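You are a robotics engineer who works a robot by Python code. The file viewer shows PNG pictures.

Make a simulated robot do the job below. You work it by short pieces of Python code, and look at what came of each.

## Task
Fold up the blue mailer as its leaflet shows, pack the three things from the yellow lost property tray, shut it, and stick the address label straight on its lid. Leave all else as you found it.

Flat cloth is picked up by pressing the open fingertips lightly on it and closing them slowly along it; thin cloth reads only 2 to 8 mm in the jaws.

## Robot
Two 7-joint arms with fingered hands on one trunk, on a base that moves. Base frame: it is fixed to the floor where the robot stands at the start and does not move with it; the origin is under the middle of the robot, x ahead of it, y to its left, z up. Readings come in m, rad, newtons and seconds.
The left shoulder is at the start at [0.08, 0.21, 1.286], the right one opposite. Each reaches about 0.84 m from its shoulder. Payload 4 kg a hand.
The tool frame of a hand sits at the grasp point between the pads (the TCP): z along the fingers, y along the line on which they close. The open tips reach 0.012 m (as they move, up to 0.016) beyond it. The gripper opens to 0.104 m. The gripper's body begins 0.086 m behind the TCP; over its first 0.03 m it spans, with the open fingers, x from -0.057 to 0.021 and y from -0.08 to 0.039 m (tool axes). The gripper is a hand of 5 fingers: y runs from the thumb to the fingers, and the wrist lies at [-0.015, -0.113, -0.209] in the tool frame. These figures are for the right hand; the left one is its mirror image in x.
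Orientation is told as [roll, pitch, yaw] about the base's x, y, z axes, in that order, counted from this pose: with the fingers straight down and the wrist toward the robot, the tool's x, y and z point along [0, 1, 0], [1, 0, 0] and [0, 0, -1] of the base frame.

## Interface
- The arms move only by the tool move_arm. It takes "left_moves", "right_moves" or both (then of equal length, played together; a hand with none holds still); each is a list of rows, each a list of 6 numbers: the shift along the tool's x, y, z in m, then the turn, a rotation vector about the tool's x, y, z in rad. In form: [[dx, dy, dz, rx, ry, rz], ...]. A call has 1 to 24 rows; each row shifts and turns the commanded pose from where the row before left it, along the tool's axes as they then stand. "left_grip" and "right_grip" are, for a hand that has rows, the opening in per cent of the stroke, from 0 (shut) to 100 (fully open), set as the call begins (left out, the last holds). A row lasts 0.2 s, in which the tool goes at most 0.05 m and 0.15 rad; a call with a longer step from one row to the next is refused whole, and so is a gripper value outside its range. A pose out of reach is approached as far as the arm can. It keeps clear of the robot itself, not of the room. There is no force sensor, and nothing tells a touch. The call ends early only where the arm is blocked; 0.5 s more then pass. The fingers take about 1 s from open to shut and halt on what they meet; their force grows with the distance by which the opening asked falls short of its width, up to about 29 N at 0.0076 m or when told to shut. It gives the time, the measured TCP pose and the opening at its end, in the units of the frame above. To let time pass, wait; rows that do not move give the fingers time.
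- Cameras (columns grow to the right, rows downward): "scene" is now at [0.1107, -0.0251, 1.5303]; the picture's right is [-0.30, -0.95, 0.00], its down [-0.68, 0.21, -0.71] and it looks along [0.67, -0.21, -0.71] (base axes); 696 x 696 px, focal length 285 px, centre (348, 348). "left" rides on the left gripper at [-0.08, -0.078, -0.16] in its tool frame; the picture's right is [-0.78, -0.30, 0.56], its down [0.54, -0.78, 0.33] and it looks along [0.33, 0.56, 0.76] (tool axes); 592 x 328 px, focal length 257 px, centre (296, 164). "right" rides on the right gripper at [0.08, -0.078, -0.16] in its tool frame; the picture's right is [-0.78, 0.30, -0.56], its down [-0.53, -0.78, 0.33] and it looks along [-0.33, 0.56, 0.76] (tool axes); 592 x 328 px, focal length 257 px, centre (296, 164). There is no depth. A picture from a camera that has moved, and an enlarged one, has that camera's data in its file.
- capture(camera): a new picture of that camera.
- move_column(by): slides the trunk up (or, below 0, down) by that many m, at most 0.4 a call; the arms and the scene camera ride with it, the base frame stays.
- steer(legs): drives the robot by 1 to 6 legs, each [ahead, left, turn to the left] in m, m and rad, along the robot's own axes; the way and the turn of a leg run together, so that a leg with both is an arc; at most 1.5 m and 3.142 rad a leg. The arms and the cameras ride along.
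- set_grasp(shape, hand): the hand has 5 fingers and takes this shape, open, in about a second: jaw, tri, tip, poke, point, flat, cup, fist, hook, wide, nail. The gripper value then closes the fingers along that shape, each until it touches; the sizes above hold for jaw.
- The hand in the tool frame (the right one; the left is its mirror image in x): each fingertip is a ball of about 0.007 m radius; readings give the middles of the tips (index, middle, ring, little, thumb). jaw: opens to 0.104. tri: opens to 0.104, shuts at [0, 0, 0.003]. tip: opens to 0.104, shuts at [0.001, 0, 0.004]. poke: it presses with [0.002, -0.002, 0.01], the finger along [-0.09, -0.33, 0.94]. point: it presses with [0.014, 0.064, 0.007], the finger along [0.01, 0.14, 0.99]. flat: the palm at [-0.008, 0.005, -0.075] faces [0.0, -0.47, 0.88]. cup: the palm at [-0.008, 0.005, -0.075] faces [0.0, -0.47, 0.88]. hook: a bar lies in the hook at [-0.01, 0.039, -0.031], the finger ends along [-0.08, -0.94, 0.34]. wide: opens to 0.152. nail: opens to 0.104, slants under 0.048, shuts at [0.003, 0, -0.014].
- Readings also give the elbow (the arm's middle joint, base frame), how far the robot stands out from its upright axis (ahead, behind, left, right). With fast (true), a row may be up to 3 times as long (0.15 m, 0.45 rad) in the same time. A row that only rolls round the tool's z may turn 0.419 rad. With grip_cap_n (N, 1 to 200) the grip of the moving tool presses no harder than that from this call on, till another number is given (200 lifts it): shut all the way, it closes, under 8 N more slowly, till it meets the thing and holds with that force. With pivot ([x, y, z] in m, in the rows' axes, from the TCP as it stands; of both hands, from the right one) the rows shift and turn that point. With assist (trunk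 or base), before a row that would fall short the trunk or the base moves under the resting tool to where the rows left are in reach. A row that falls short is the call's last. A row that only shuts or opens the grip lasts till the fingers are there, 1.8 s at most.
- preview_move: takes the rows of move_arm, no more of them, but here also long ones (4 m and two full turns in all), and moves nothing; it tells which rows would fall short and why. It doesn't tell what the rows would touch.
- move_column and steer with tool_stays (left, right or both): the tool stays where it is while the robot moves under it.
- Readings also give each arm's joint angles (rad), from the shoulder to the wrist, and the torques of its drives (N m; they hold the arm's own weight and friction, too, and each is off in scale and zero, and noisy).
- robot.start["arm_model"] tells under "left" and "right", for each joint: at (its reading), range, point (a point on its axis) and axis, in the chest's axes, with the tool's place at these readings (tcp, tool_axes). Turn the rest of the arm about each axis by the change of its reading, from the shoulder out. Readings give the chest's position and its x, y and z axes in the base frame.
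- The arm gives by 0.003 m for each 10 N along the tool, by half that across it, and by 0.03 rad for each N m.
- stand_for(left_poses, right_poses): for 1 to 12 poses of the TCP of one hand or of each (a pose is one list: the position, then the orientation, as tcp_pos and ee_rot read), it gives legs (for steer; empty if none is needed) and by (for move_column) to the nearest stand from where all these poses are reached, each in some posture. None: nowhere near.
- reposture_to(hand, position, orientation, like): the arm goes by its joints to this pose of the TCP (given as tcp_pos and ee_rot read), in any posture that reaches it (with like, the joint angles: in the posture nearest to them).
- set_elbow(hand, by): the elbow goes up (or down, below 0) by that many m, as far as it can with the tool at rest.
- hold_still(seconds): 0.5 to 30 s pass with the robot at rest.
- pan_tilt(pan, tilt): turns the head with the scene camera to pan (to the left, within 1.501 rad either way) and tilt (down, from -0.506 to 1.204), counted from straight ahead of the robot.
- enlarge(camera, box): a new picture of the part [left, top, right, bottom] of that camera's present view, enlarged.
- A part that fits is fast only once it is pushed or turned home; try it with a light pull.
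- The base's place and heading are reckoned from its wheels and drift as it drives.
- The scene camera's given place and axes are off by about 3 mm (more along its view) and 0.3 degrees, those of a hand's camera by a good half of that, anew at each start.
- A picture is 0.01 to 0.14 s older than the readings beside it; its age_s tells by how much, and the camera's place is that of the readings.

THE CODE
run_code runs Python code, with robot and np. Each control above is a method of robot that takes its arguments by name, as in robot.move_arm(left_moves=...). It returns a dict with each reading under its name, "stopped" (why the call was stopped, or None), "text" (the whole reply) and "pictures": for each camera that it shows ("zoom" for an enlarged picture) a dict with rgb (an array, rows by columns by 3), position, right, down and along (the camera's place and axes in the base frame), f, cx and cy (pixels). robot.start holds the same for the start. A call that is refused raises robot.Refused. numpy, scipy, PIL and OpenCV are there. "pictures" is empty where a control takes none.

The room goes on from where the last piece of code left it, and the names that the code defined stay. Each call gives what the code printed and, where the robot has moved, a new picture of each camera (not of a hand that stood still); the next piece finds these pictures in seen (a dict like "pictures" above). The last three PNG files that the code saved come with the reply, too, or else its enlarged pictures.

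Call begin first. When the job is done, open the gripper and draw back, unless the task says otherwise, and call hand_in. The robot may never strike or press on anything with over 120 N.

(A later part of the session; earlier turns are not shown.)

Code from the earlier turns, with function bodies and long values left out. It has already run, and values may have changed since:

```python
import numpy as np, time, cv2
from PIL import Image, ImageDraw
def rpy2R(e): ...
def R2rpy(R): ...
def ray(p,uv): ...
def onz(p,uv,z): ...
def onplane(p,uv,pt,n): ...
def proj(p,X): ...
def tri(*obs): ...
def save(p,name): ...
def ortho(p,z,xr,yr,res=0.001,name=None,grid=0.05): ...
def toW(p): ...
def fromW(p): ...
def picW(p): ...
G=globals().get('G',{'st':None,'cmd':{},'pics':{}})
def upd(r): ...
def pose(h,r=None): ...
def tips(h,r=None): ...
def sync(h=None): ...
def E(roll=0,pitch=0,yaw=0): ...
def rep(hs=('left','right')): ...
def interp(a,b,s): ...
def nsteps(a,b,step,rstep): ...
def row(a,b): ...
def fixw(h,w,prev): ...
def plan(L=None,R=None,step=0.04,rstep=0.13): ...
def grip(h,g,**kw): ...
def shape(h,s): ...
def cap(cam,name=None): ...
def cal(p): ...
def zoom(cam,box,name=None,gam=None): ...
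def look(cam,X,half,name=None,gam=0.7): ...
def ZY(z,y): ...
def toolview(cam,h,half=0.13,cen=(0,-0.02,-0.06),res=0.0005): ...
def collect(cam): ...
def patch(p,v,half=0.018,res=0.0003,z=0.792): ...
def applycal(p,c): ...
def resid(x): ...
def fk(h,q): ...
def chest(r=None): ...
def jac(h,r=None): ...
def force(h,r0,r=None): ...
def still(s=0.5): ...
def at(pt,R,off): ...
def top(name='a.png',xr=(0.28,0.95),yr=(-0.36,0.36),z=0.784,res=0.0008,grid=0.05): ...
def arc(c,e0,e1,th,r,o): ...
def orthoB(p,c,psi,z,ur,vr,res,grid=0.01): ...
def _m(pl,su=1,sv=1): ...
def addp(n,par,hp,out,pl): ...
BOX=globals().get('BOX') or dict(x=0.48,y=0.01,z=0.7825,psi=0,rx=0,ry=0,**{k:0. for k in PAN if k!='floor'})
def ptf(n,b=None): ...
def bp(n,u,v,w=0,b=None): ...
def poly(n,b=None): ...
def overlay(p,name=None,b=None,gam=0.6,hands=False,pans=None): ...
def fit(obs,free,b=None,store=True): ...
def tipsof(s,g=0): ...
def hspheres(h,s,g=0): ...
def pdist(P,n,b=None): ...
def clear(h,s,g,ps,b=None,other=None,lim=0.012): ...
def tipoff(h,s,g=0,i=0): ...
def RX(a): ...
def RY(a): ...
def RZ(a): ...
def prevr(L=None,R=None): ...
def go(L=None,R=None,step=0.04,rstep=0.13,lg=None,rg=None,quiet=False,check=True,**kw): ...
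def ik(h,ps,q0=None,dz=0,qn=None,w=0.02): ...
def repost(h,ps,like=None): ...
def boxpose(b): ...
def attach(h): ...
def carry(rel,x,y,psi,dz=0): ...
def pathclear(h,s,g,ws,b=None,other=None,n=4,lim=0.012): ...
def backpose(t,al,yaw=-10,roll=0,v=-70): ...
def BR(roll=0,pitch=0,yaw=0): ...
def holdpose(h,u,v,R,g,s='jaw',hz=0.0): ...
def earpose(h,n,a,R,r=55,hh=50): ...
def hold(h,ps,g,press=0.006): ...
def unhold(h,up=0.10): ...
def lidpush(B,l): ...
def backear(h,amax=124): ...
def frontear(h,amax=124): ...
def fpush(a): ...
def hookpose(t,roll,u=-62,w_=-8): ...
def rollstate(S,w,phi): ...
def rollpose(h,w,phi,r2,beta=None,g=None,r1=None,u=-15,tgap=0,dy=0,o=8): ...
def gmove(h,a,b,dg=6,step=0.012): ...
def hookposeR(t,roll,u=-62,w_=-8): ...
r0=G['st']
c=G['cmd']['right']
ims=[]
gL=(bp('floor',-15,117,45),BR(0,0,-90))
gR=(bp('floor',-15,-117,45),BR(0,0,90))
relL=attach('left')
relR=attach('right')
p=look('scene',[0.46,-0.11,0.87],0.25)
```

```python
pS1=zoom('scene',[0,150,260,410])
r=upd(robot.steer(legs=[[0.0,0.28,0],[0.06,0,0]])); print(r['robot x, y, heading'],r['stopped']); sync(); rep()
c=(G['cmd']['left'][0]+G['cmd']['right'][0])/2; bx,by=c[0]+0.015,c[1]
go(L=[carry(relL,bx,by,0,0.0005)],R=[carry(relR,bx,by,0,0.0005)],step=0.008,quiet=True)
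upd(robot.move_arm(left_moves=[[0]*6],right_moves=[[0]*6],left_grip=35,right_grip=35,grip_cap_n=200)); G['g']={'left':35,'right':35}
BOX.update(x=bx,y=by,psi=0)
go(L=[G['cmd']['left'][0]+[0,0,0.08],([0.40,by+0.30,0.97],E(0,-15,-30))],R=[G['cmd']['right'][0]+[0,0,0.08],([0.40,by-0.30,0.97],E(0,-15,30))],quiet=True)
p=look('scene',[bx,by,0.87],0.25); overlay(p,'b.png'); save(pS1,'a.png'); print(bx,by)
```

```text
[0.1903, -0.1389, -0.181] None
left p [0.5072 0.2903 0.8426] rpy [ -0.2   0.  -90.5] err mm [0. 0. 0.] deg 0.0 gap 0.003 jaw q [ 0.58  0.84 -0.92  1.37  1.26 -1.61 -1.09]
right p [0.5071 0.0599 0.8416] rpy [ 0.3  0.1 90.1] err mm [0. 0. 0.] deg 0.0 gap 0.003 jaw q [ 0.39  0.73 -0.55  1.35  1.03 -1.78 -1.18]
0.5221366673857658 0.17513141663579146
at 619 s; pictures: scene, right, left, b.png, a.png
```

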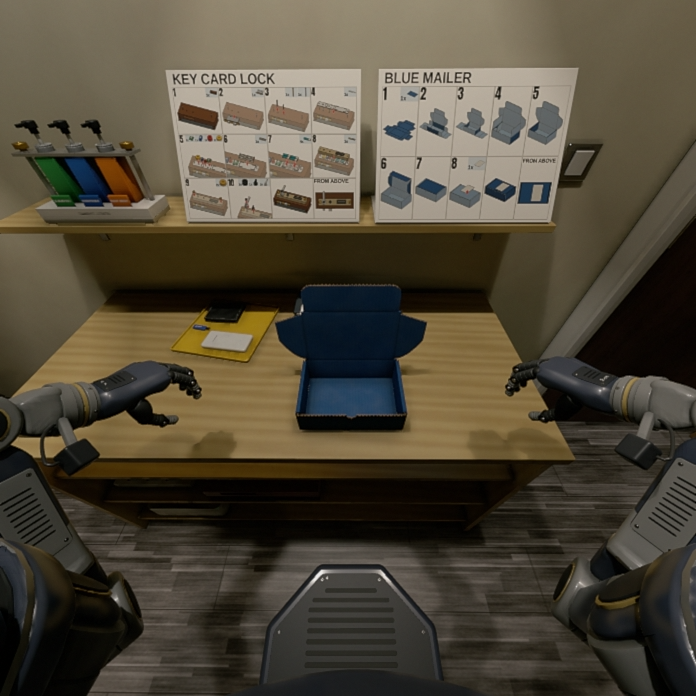

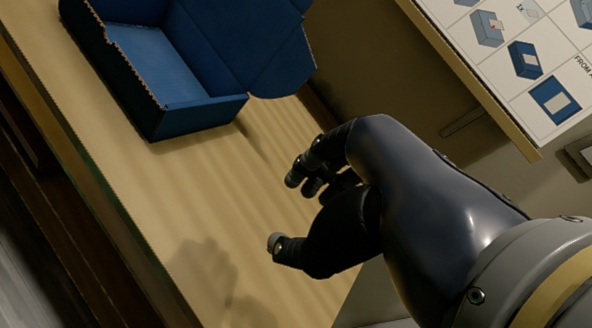

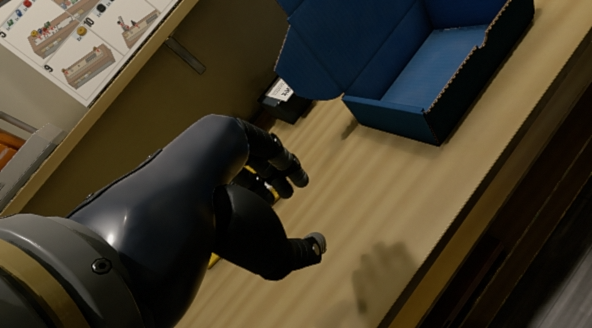

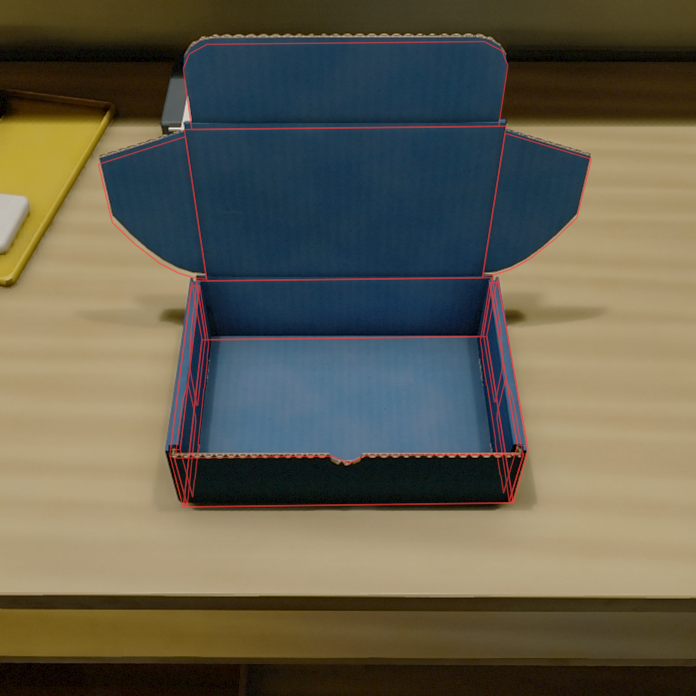

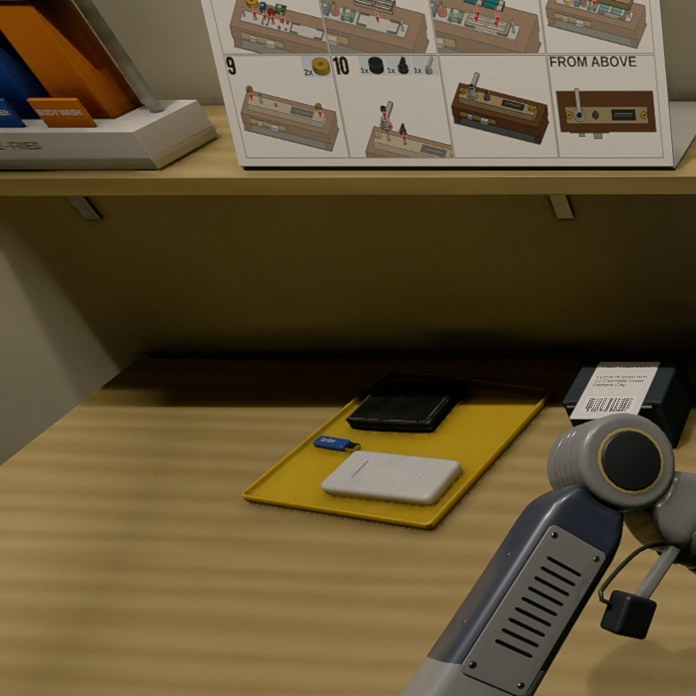

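```python
pS2=zoom('scene',[120,180,320,380])
go(L=[([0.36,0.50,1.0],E(0,-20,-20))],R=[([0.33,-0.12,1.0],E(0,-20,30))],quiet=True)
r=upd(robot.steer(legs=[[0.0,0.20,0],[0.05,0,0]])); print(r['robot x, y, heading'],r['stopped'],chest()[0]); sync(); rep()
pT=look('scene',[0.83,0.53,0.79],0.16,'a.png',0.6)
pS3=zoom('scene',[220,180,420,380],'b.png'); save(pS2,'c.png')
```

```text
[0.2788, 0.0493, -0.19] None [0.0666 0.3805 1.1559]
left p [0.4176 0.6956 0.9982] rpy [  0.1 -19.7 -20.4] err mm [0. 0. 0.] deg 0.0 gap 0.0366 jaw q [ 1.45  0.47 -0.43  2.29  1.27 -1.87 -0.4 ]
right p [0.38   0.0747 0.9996] rpy [  0.2 -19.7  29.9] err mm [0. 0. 0.] deg 0.0 gap 0.0352 jaw q [ 1.56  0.5  -0.48  2.28  1.5  -1.92 -0.46]
at 623 s; pictures: scene, right, left, a.png, b.png, c.png
```

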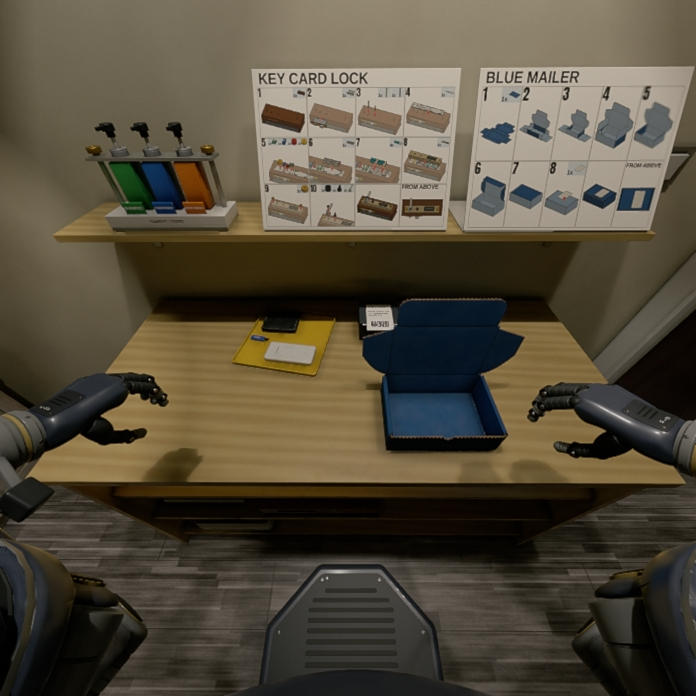

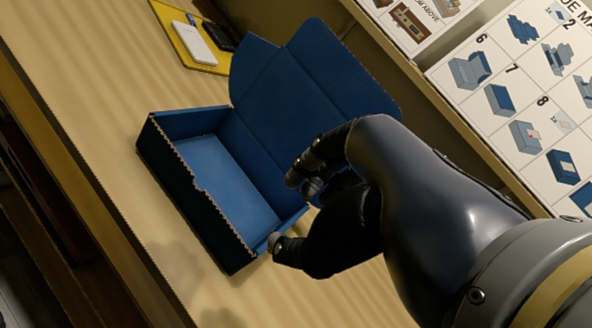

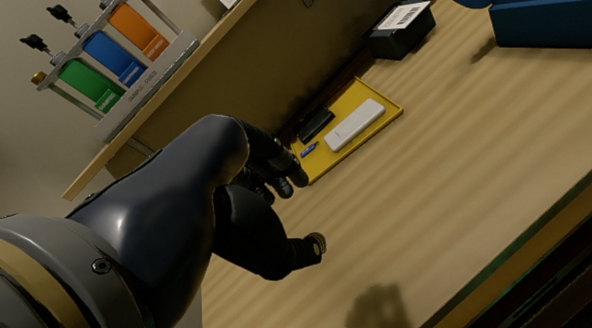

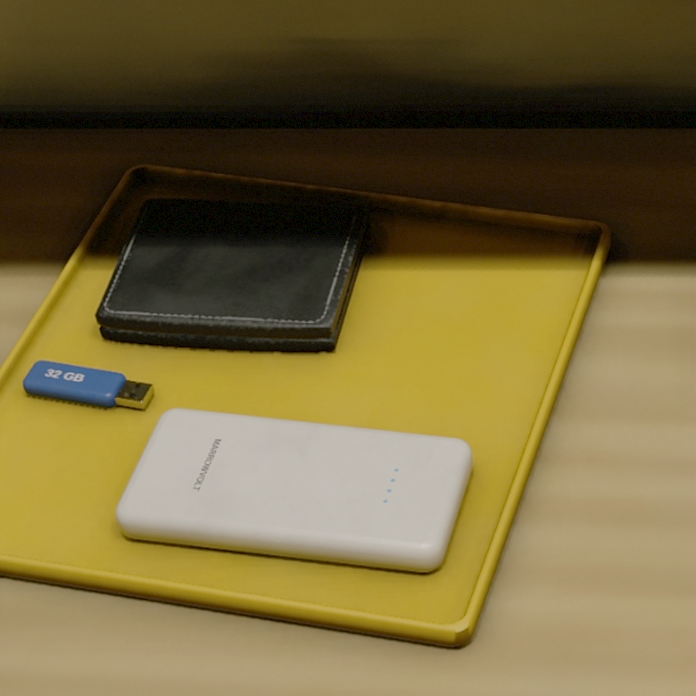

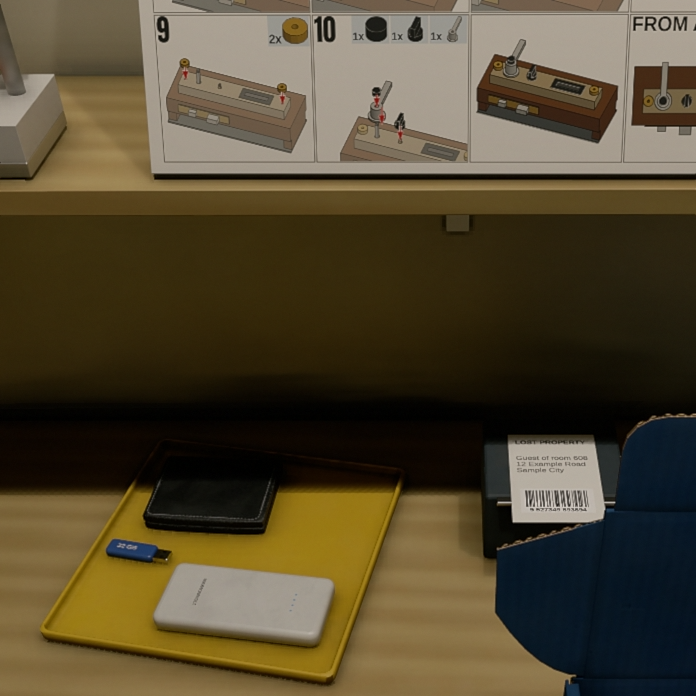

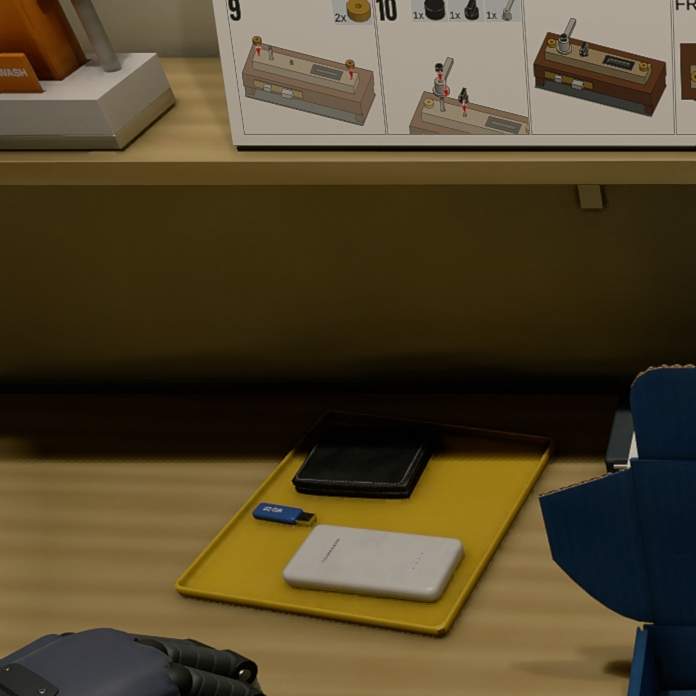

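```python
X,e=tri((pS1,(243,168)),(pS2,(237,149)),(pS3,(153,178))); print('leaflet corner',X,e)
for z in (X[2],): print('shelf front top',onz(pS3,(300,190),z), 'under', onplane(pS3,(300,214),onz(pS3,(300,190),z),[1,0,0]))
print('bracket',tri((pS1,(565,219)),(pS2,(592,208)),(pS3,(458,231))))
print('wall/table',onz(pS3,(300,422),0.781))
go(L=[([0.66,0.66,0.90],E(0,-25,-10))],lg=100); G['g']['left']=100
pL=look('left',[0.80,0.55,0.79],0.11,'a.png',0.6)
ortho(pT,0.80,(0.65,1.0),(0.38,0.72),0.0005,'b.png',0.02);
```

```text
leaflet corner [0.8133 0.5621 1.1188] [0.0008, 0.0007, 0.0008]
shelf front top [0.7951 0.4658 1.1188] under [0.7951 0.4675 1.1029]
bracket (array([0.9884, 0.3596, 0.9914]), [0.0019, 0.0004, 0.0015])
wall/table [1.0033 0.5202 0.781 ]
left p [0.6585 0.6585 0.9011] rpy [  0.1 -24.7 -10.2] err mm [-1.5 -1.5  1.1] deg 0.4 gap 0.0977 jaw q [ 0.89  0.48 -0.68  1.71  0.61 -1.02 -0.27]
at 625 s; pictures: scene, left, a.png, b.png
```

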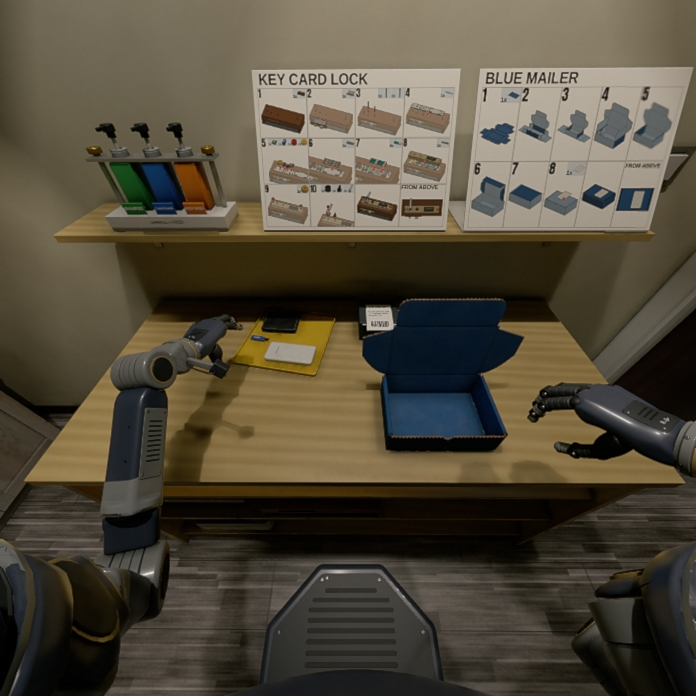

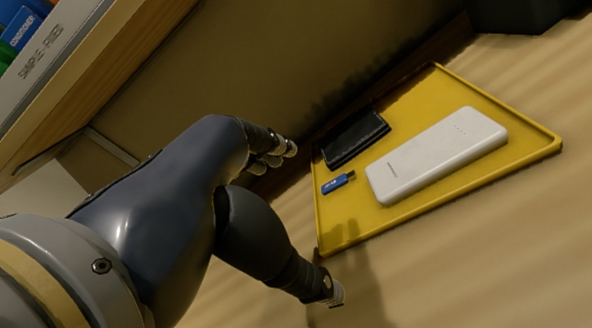

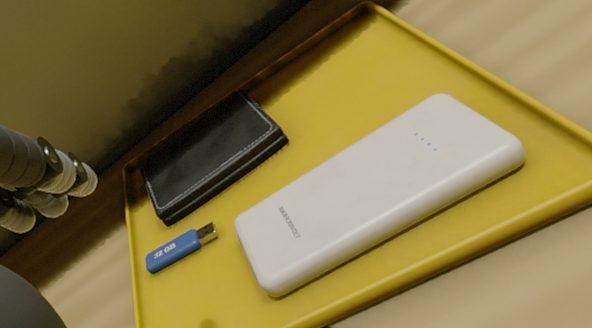

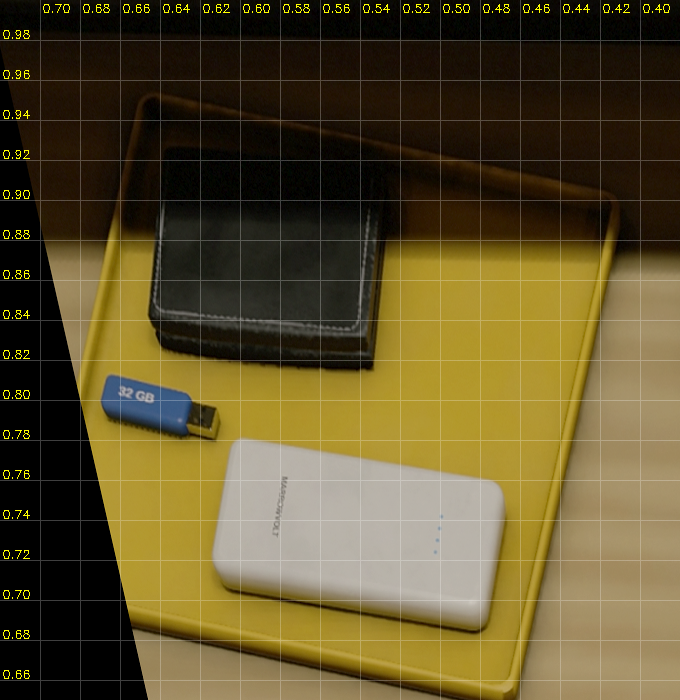

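```python
print('pb dots',tri((pT,(396,469)),(pL,(417,134))),tri((pT,(386,501)),(pL,(435,149))))
print('usb plug',tri((pT,(152,384)),(pL,(212,222))),tri((pT,(145,400)),(pL,(217,231))))
print('wallet',tri((pT,(96,317)),(pL,(158,214))),tri((pT,(331,327)),(pL,(280,130))))
print('tray corner',tri((pT,(608,224)),(pL,(371,1))))
pU=look('left',[0.81,0.645,0.79],0.035,'c.png',0.6)
a=ortho(pL,0.7995,(0.66,0.96),(0.44,0.72),0.0005,None,0.02); b=ortho(pT,0.7995,(0.66,0.96),(0.44,0.72),0.0005,None,0.02)
Image.fromarray(np.hstack([a,b])).save('a.png')
```

```text
pb dots (array([0.7404, 0.4993, 0.8018]), [0.0004, 0.0004]) (array([0.7235, 0.5022, 0.8011]), [0.0001, 0.0001])
usb plug (array([0.8065, 0.6159, 0.7902]), [0.0002, 0.0002]) (array([0.7962, 0.6171, 0.7898]), [0.0006, 0.0006])
wallet (array([0.8361, 0.6436, 0.8047]), [0.0, 0.0]) (array([0.8355, 0.5377, 0.7963]), [0.0005, 0.0005])
tray corner (array([0.9091, 0.4112, 0.7919]), [0.0022, 0.0022])
at 627 s; pictures: c.png, a.png
```

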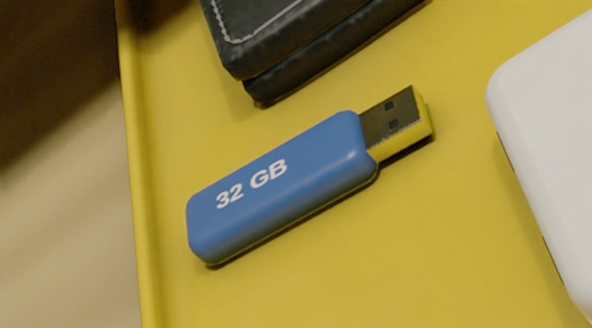

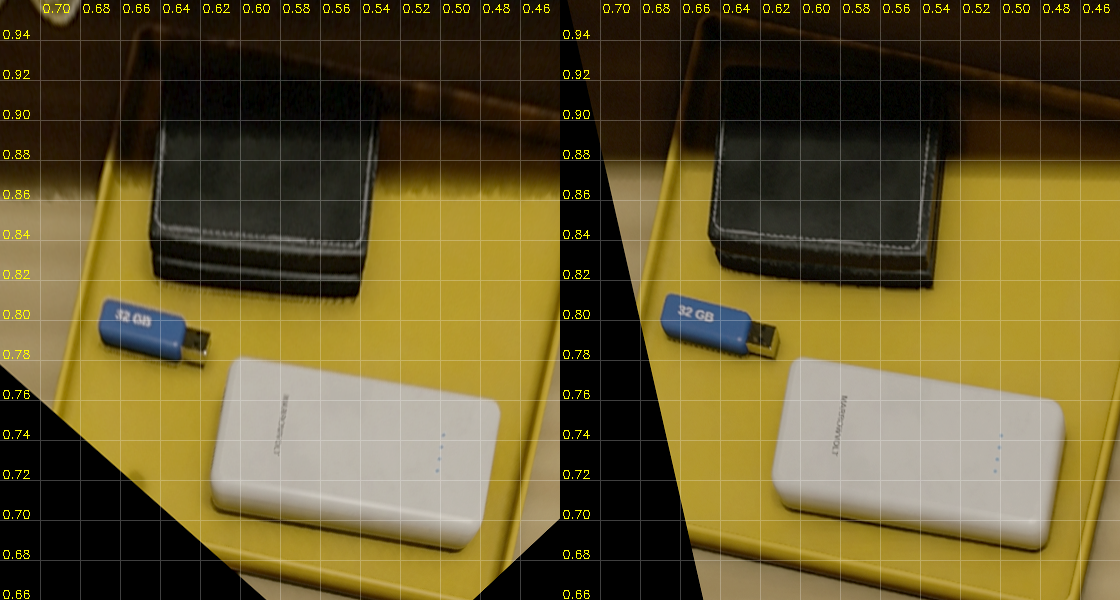

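```python
shape('left','tri'); grip('left',88); print(G['st']['left_fingertips'],G['st']['left_finger_gap'])
Rb=E(0,0.8,-10.2); pb=np.array([0.7375,0.542,0.7975])
go(L=[(pb+[-0.01,0,0.06],Rb),(pb+[0,0,0.02],Rb)],quiet=True)
print(tips('left'))
q_=look('left',pb,0.07,'a.png',0.6)
im=ortho(q_,0.801,(0.66,0.82),(0.44,0.64),0.0004,None,0.02)
Image.fromarray(im).save('b.png')
```

```text
[[-0.0085, 0.0492, 0.0059], [0.0091, 0.0532, 0.004], [0.0252, -0.0071, -0.0548], [0.0358, -0.0083, -0.0622], [0.0002, -0.0535, 0.0035]] 0.0952
[[0.7824 0.5252 0.812 ]
 [0.7894 0.5418 0.8138]
 [0.7337 0.5681 0.8734]
 [0.7344 0.5787 0.8808]
 [0.6829 0.5518 0.8157]]
at 633 s; pictures: scene, left, a.png, b.png
```

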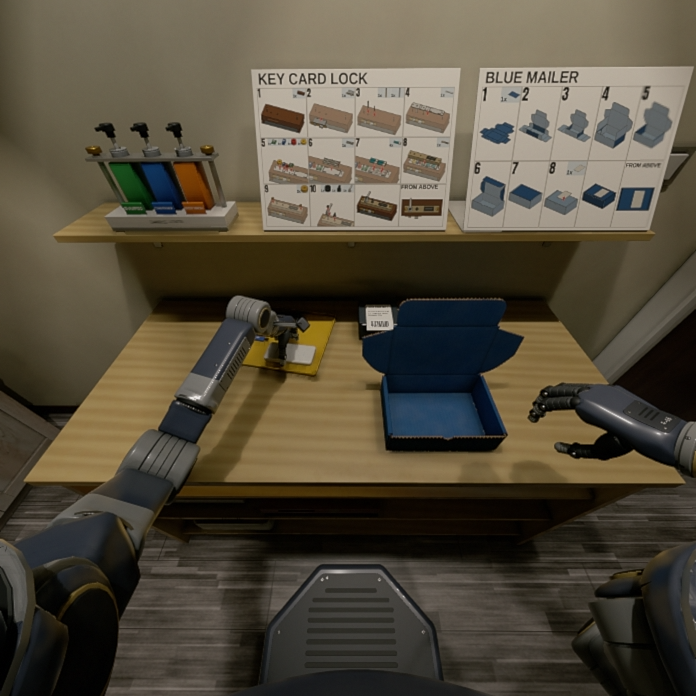

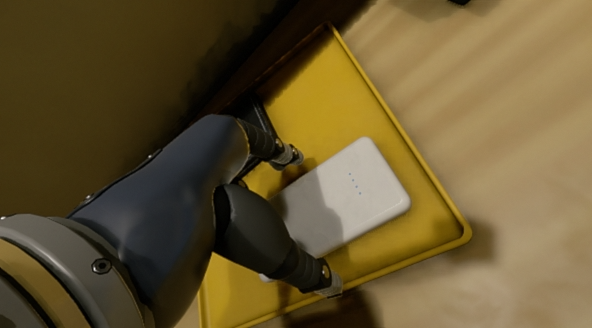

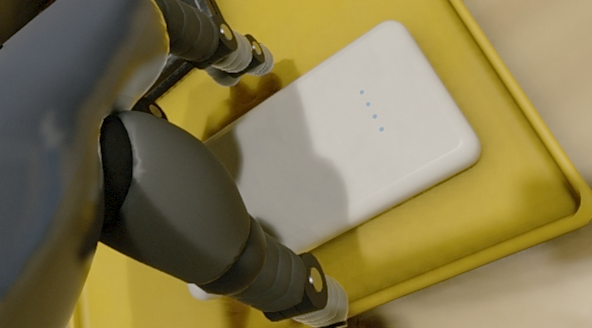

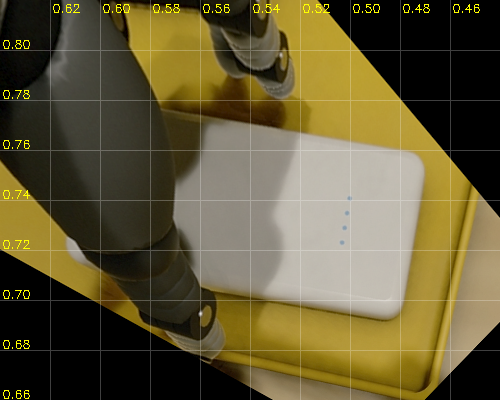

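```python
grip('left',73); print(G['st']['left_fingertips'],G['st']['left_finger_gap'])
Rb=E(0,0,-10.2); pb=np.array([0.739,0.542,0.7975]); r0=G['st']
go(L=[(pb+[0,0,0.008],Rb)],quiet=True,step=0.01); print(tips('left')[[0,1,4]],force('left',r0).round(1))
go(L=[(pb,Rb)],quiet=True,step=0.01); print(tips('left')[[0,1,4]],force('left',r0).round(1))
grip('left',0,grip_cap_n=15); print(G['st']['left_finger_gap'],tips('left')[[0,1,4]])
go(L=[pb+[0,0,0.012],pb+[-0.01,0,0.035]],step=0.008,quiet=True); print(G['st']['left_finger_gap'],force('left',r0).round(1))
look('scene',pb,0.13,'a.png',0.6); look('left',pb+[0,0,0.03],0.07,'b.png',0.6);
```

```text
[[-0.0086, 0.0444, 0.0045], [0.0081, 0.0452, 0.0039], [0.0249, -0.0074, -0.0564], [0.0358, -0.0083, -0.0622], [0.0, -0.0459, 0.0026]] 0.0743
[[0.7802 0.5265 0.8022]
 [0.7837 0.5427 0.8022]
 [0.6926 0.5506 0.8035]] [-0.2  0.1 -0.3]
[[0.7809 0.526  0.794 ]
 [0.7844 0.5422 0.794 ]
 [0.6933 0.5501 0.7953]] [ 0.2  0.  -0.3]
0.062 [[0.7751 0.5269 0.7935]
 [0.7784 0.5438 0.7938]
 [0.7001 0.5486 0.7952]]
0.0616 [ 0.4 -0.   1.1]
at 639 s; pictures: scene, left, a.png, b.png
```

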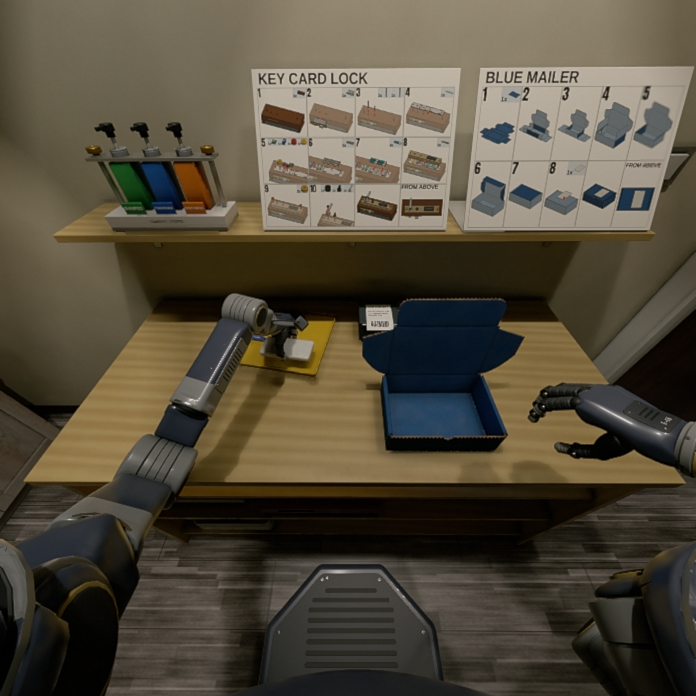

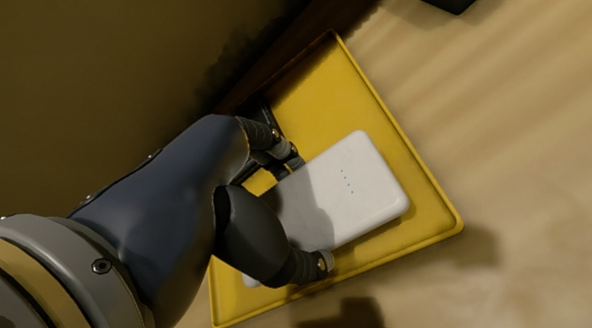

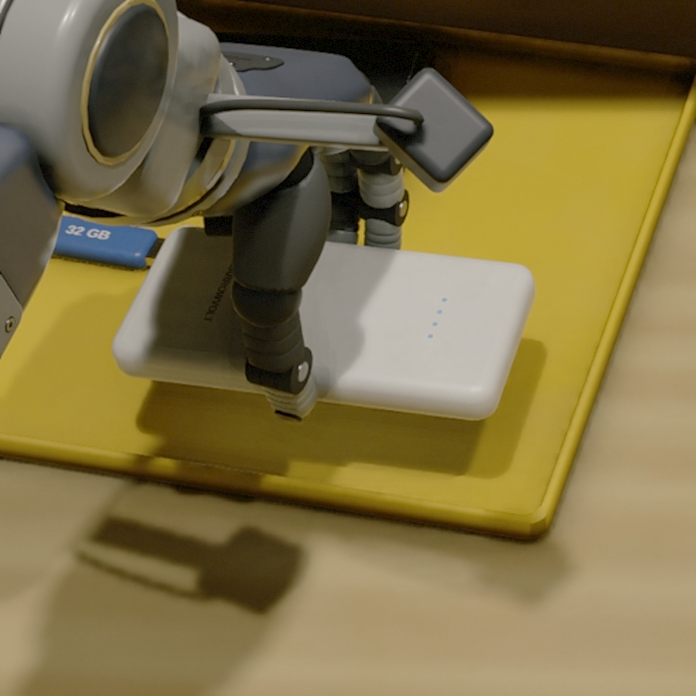

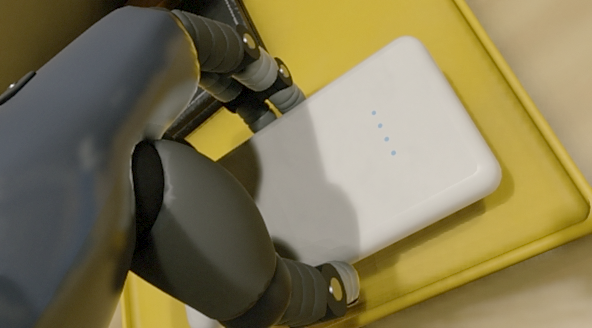

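```python
p=look('scene',[0.53,0.175,0.87],0.22); overlay(p,'a.png')
go(R=[([0.42,-0.12,0.97],E(0,-20,20))],L=[([0.60,0.54,0.90],E(0,0,-5)),([0.505,0.45,0.905],E(0,0,0))],step=0.03,quiet=True)
print(G['st']['left_finger_gap'])
```

```text
0.0627
at 642 s; pictures: scene, right, left, a.png
```

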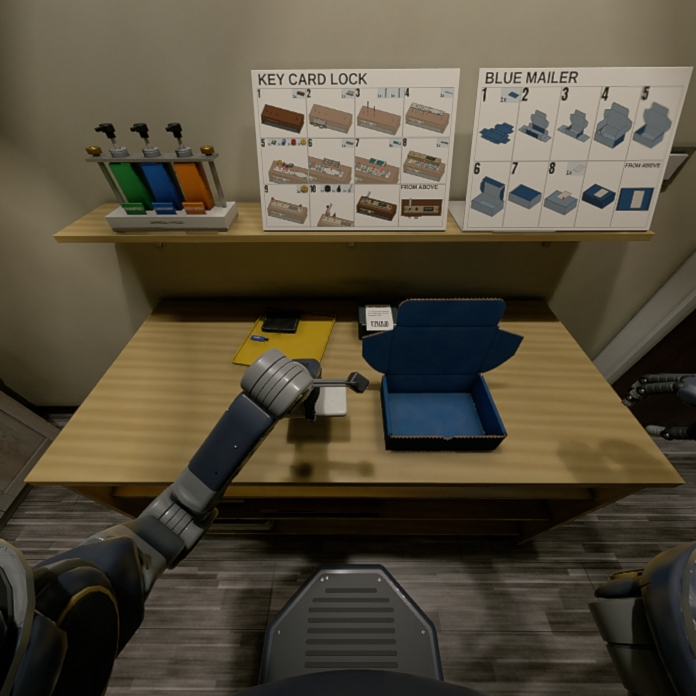

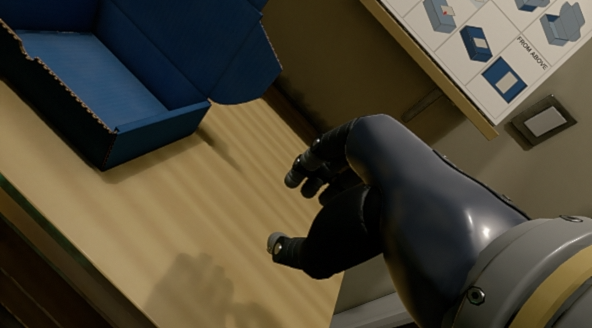

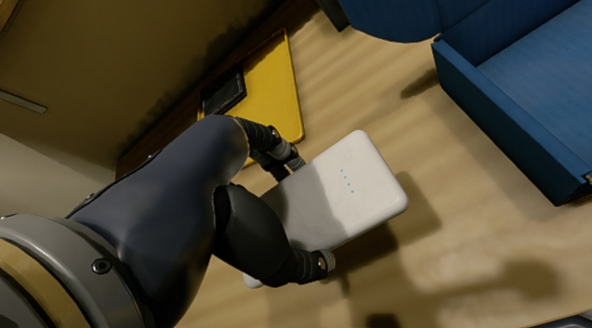

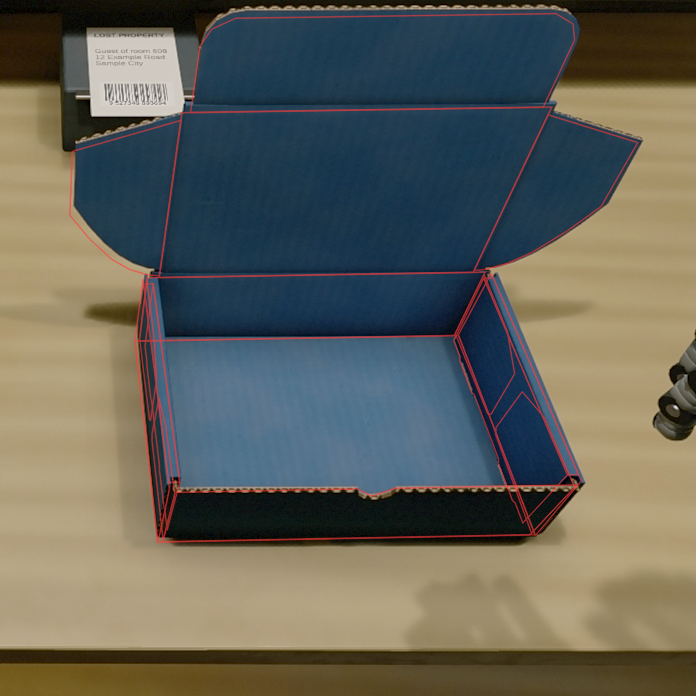

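```python
fit([(p,'F',-149.5,117.3,(176,489)),(p,'F',-149.5,-117.3,(579,487)),(p,'floor',76.5,-113,(457,336)),(p,'floor',76.5,113,(166,338)),(p,'B',149,-117.3,(490,271)),(p,'B',149,117.3,(152,273)),(p,'dR',269,-172.5,(643,139)),(p,'dL',269,172.5,(76,141))],['x','y','psi','B','lid','F'])
Rp_=BR(0,0,0); t=bp('floor',6,-15); t[2]=0.7965
w=[([t[0]-0.012,t[1],0.905],Rp_),(t+[0,0,0.04],Rp_),(t+[0,0,0.006],Rp_)]
pathclear('left','tri',62,[G['cmd']['left']]+[(np.array(a),b) for a,b in w])
print(clear('left','tri',76,(t,Rp_)))
go(L=w[:1],step=0.03,quiet=True); go(L=w[1:],step=0.015,quiet=True); r0=G['st']
for dz in (0.003,0.001,-0.001,-0.003):
    go(L=[t+[0,0,dz]],quiet=True); f=force('left',r0); print(dz,pose('left')[0],f.round(1))
    if f[2]<-1.8: break
grip('left',74); go(L=[t+[0,0,0.03],t+[-0.012,0,0.11]],quiet=True,step=0.02)
go(L=[[0.50,0.45,0.92]],quiet=True)
p=look('scene',[0.53,0.175,0.82],0.16,'a.png',0.6)
```

```text
{'x': 0.5223, 'y': 0.1711, 'psi': -1.0, 'B': 85.5, 'lid': 0.8, 'F': 88.5} res mm [ 2.   1.9  1.3 10.3  1.7  1.9  0.6  3. ]
  seg 1 1.0 {'lid': 'f1 11'}
  seg 2 0.25 {'lid': 'f1 11'}
  seg 2 0.5 {'B': 'f1 10', 'lid': 'f1 10'}
  seg 2 0.75 {'B': 'f1 9', 'lid': 'f1 10'}
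  seg 2 1.0 {'floor': 'f0tip 8', 'B': 'f1 9', 'table': 'f0tip 10'}
{'floor': 'f0tip 2', 'B': 'f1 5', 'table': 'f0tip 4'}
0.003 [0.5278 0.1561 0.8004] [ 0.5 -0.5 -0.7]
0.001 [0.5272 0.1569 0.7978] [-0.  -0.1 -0.8]
-0.001 [0.5272 0.1569 0.7975] [ 0.8 -1.  -3.6]
at 654 s; pictures: scene, left, a.png
```

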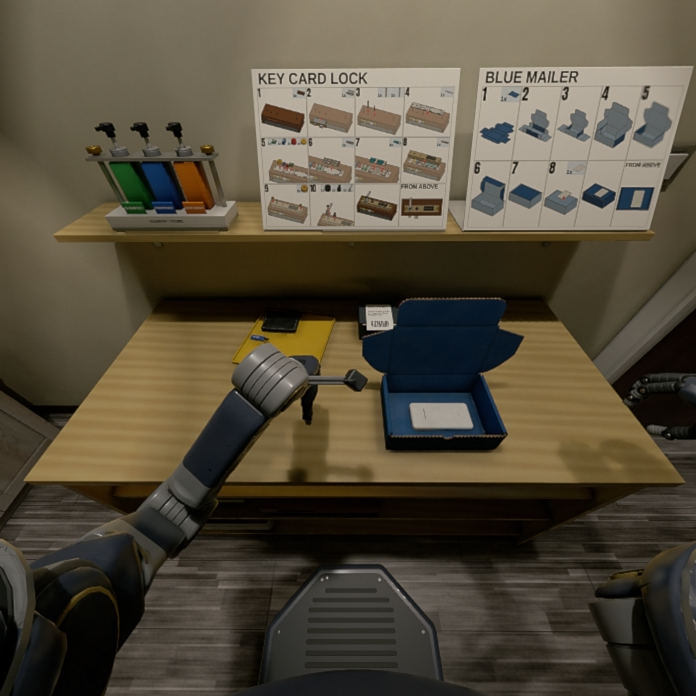

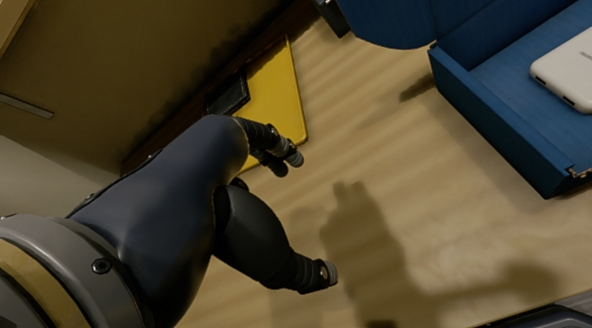

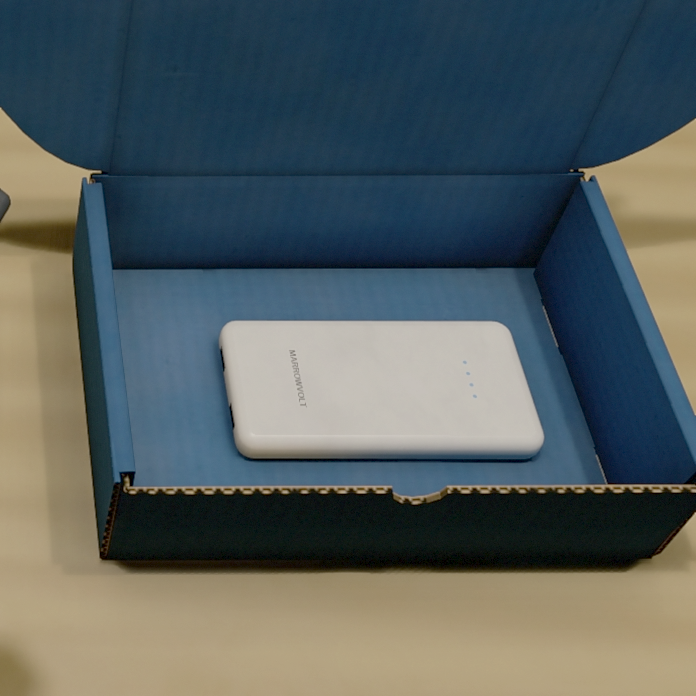

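```python
go(L=[([0.52,0.66,0.98],E(0,-10,10))],R=[([0.40,-0.05,1.0],E(0,-20,30))],quiet=True)
r=upd(robot.steer(legs=[[-0.02,0,0],[0,0,-0.42]])); print(r['robot x, y, heading'],r['stopped'],chest()[0]); sync()
r=upd(robot.move_column(by=-0.05)); sync(); rep()
upd(robot.pan_tilt(pan=0.42,tilt=0.75))
Rw=E(0,0,-4); pw=np.array([0.879,0.589,0.7985]); print(ik('left',(pw,Rw)))
grip('left',100)
go(L=[([0.74,0.64,0.87],E(0,-15,-4)),([0.82,0.66,0.85],E(0,-8,-4))])
q_=look('left',pw,0.08,'a.png',0.45)
Image.fromarray(ortho(q_,0.802,(0.80,0.98),(0.50,0.70),0.0004,None,0.02)).save('b.png')
qs=look('scene',pw,0.12,'c.png',0.45)
```

```text
[0.2616, 0.0514, -0.62] None [0.0446 0.3773 1.1569]
left p [0.5729 0.4488 0.9333] rpy [  0.2 -10.  -14.7] err mm [0. 0. 0.] deg 0.0 gap 0.0774 tri q [ 0.86  0.61 -0.64  2.23  0.34 -1.85  0.28]
right p [ 0.1711 -0.1483  0.9518] rpy [ -0.2 -20.1   5.7] err mm [0. 0. 0.] deg 0.0 gap 0.0352 jaw q [ 1.54  0.71 -0.4   1.82  1.51 -1.92 -0.75]
(array([ 0.5396,  1.1688,  0.1667,  0.4597,  0.0175, -0.9977, -0.2867]), 4.013991405226936e-05, array([0.4731, 0.5582, 0.9723]), array([0.7668, 0.6118, 1.0077]))
left p [0.8199 0.66   0.8479] rpy [-0.2 -8.1 -4.1] err mm [-0.1 -0.  -2.1] deg 0.3 gap 0.1025 tri q [ 0.97  0.96 -0.45  1.04  0.54 -1.15 -0.2 ]
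at 664 s; pictures: scene, right, left, a.png, b.png, c.png
```

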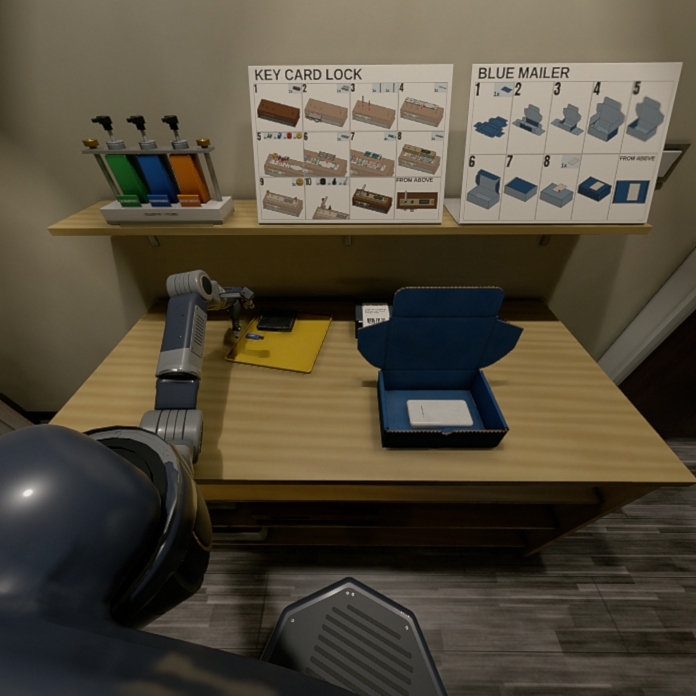

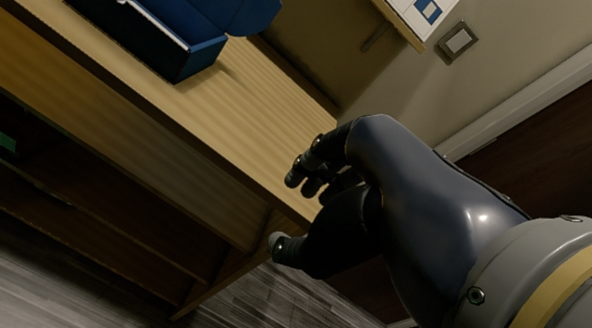

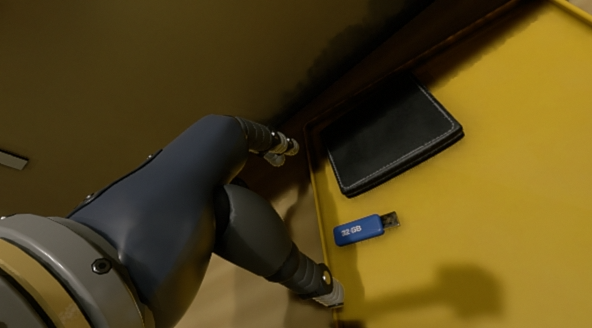

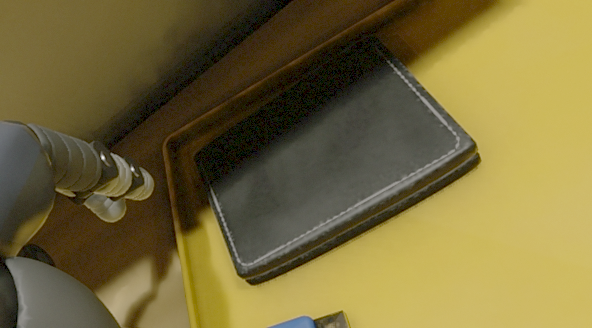

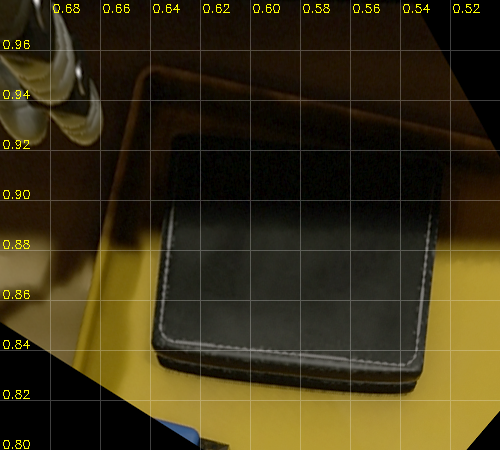

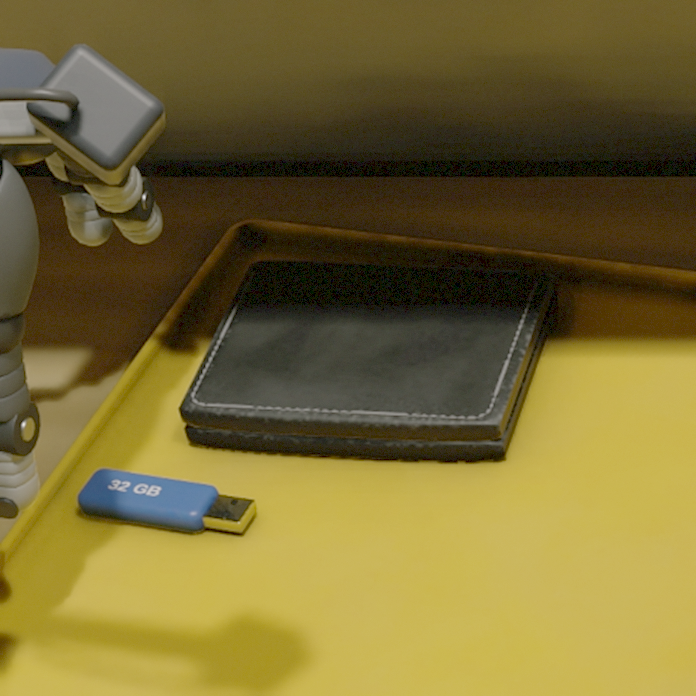

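```python
Rw=E(0,0,-5); pw=np.array([0.879,0.582,0.7975])
go(L=[([0.83,0.60,0.828],E(0,-3,-5)),(pw+[0,0,0.026],Rw)],step=0.02); r0=G['st']; print(tips('left')[[0,1,4]])
go(L=[(pw+[0,0,0.009],Rw)],quiet=True,step=0.01); print(tips('left')[[0,1,4]],force('left',r0).round(1))
look('left',pw,0.08,'a.png',0.45)
go(L=[(pw,Rw)],quiet=True,step=0.01); f=force('left',r0); print(tips('left')[[0,1,4]],f.round(1))
```

```text
left p [0.8786 0.5815 0.8205] rpy [-0.2  0.1 -5.1] err mm [-0.4 -0.5 -3. ] deg 0.2 gap 0.1025 tri q [ 0.68  1.2  -0.45  0.52  0.5  -1.03 -0.13]
[[0.9367 0.5677 0.8176]
 [0.9387 0.5847 0.8163]
 [0.8201 0.5868 0.8181]]
[[0.9378 0.5658 0.8023]
 [0.9397 0.5828 0.801 ]
 [0.8211 0.585  0.8026]] [ 0.  -0.4 -0.1]
[[0.9385 0.5662 0.7936]
 [0.9404 0.5832 0.7922]
 [0.8218 0.5852 0.7937]] [-0.3 -0.2 -0.9]
at 668 s; pictures: scene, left, a.png
```

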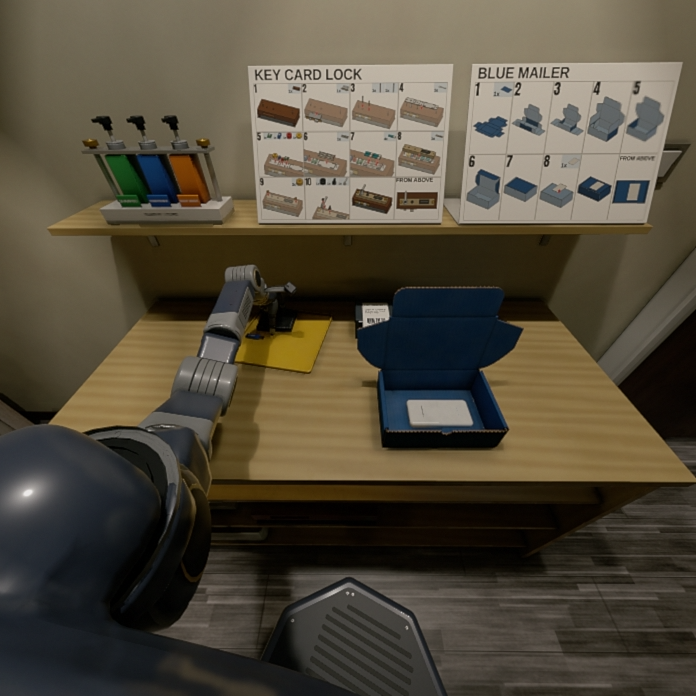

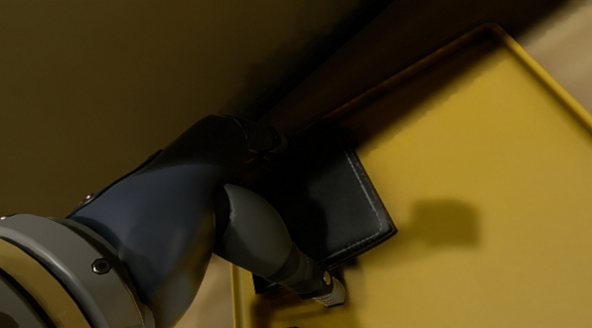

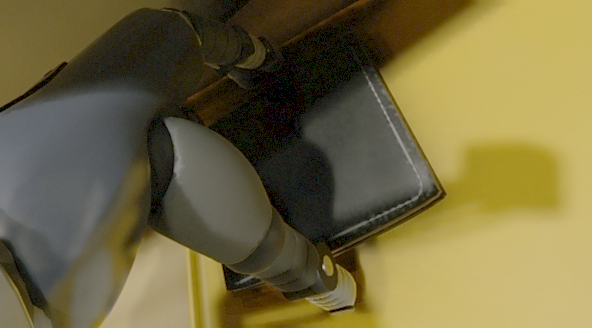

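```python
grip('left',0,grip_cap_n=12); print(G['st']['left_finger_gap'],tips('left')[[0,1,4]])
go(L=[pw+[-0.003,0,0.012],pw+[-0.02,0,0.027]],step=0.008,quiet=True); print(G['st']['left_finger_gap'])
go(L=[pw+[-0.10,-0.01,0.035]],step=0.02,quiet=True); print(G['st']['left_finger_gap'])
look('scene',pose('left')[0],0.13,'a.png',0.5); look('left',pose('left')[0],0.07,'b.png',0.5);
p=look('scene',[0.53,0.175,0.87],0.22); overlay(p,'c.png');
```

```text
0.0886 [[0.9317 0.5675 0.7918]
 [0.9313 0.585  0.7926]
 [0.8238 0.5858 0.7935]]
0.0883
0.0897
at 672 s; pictures: scene, left, a.png, b.png, c.png
```

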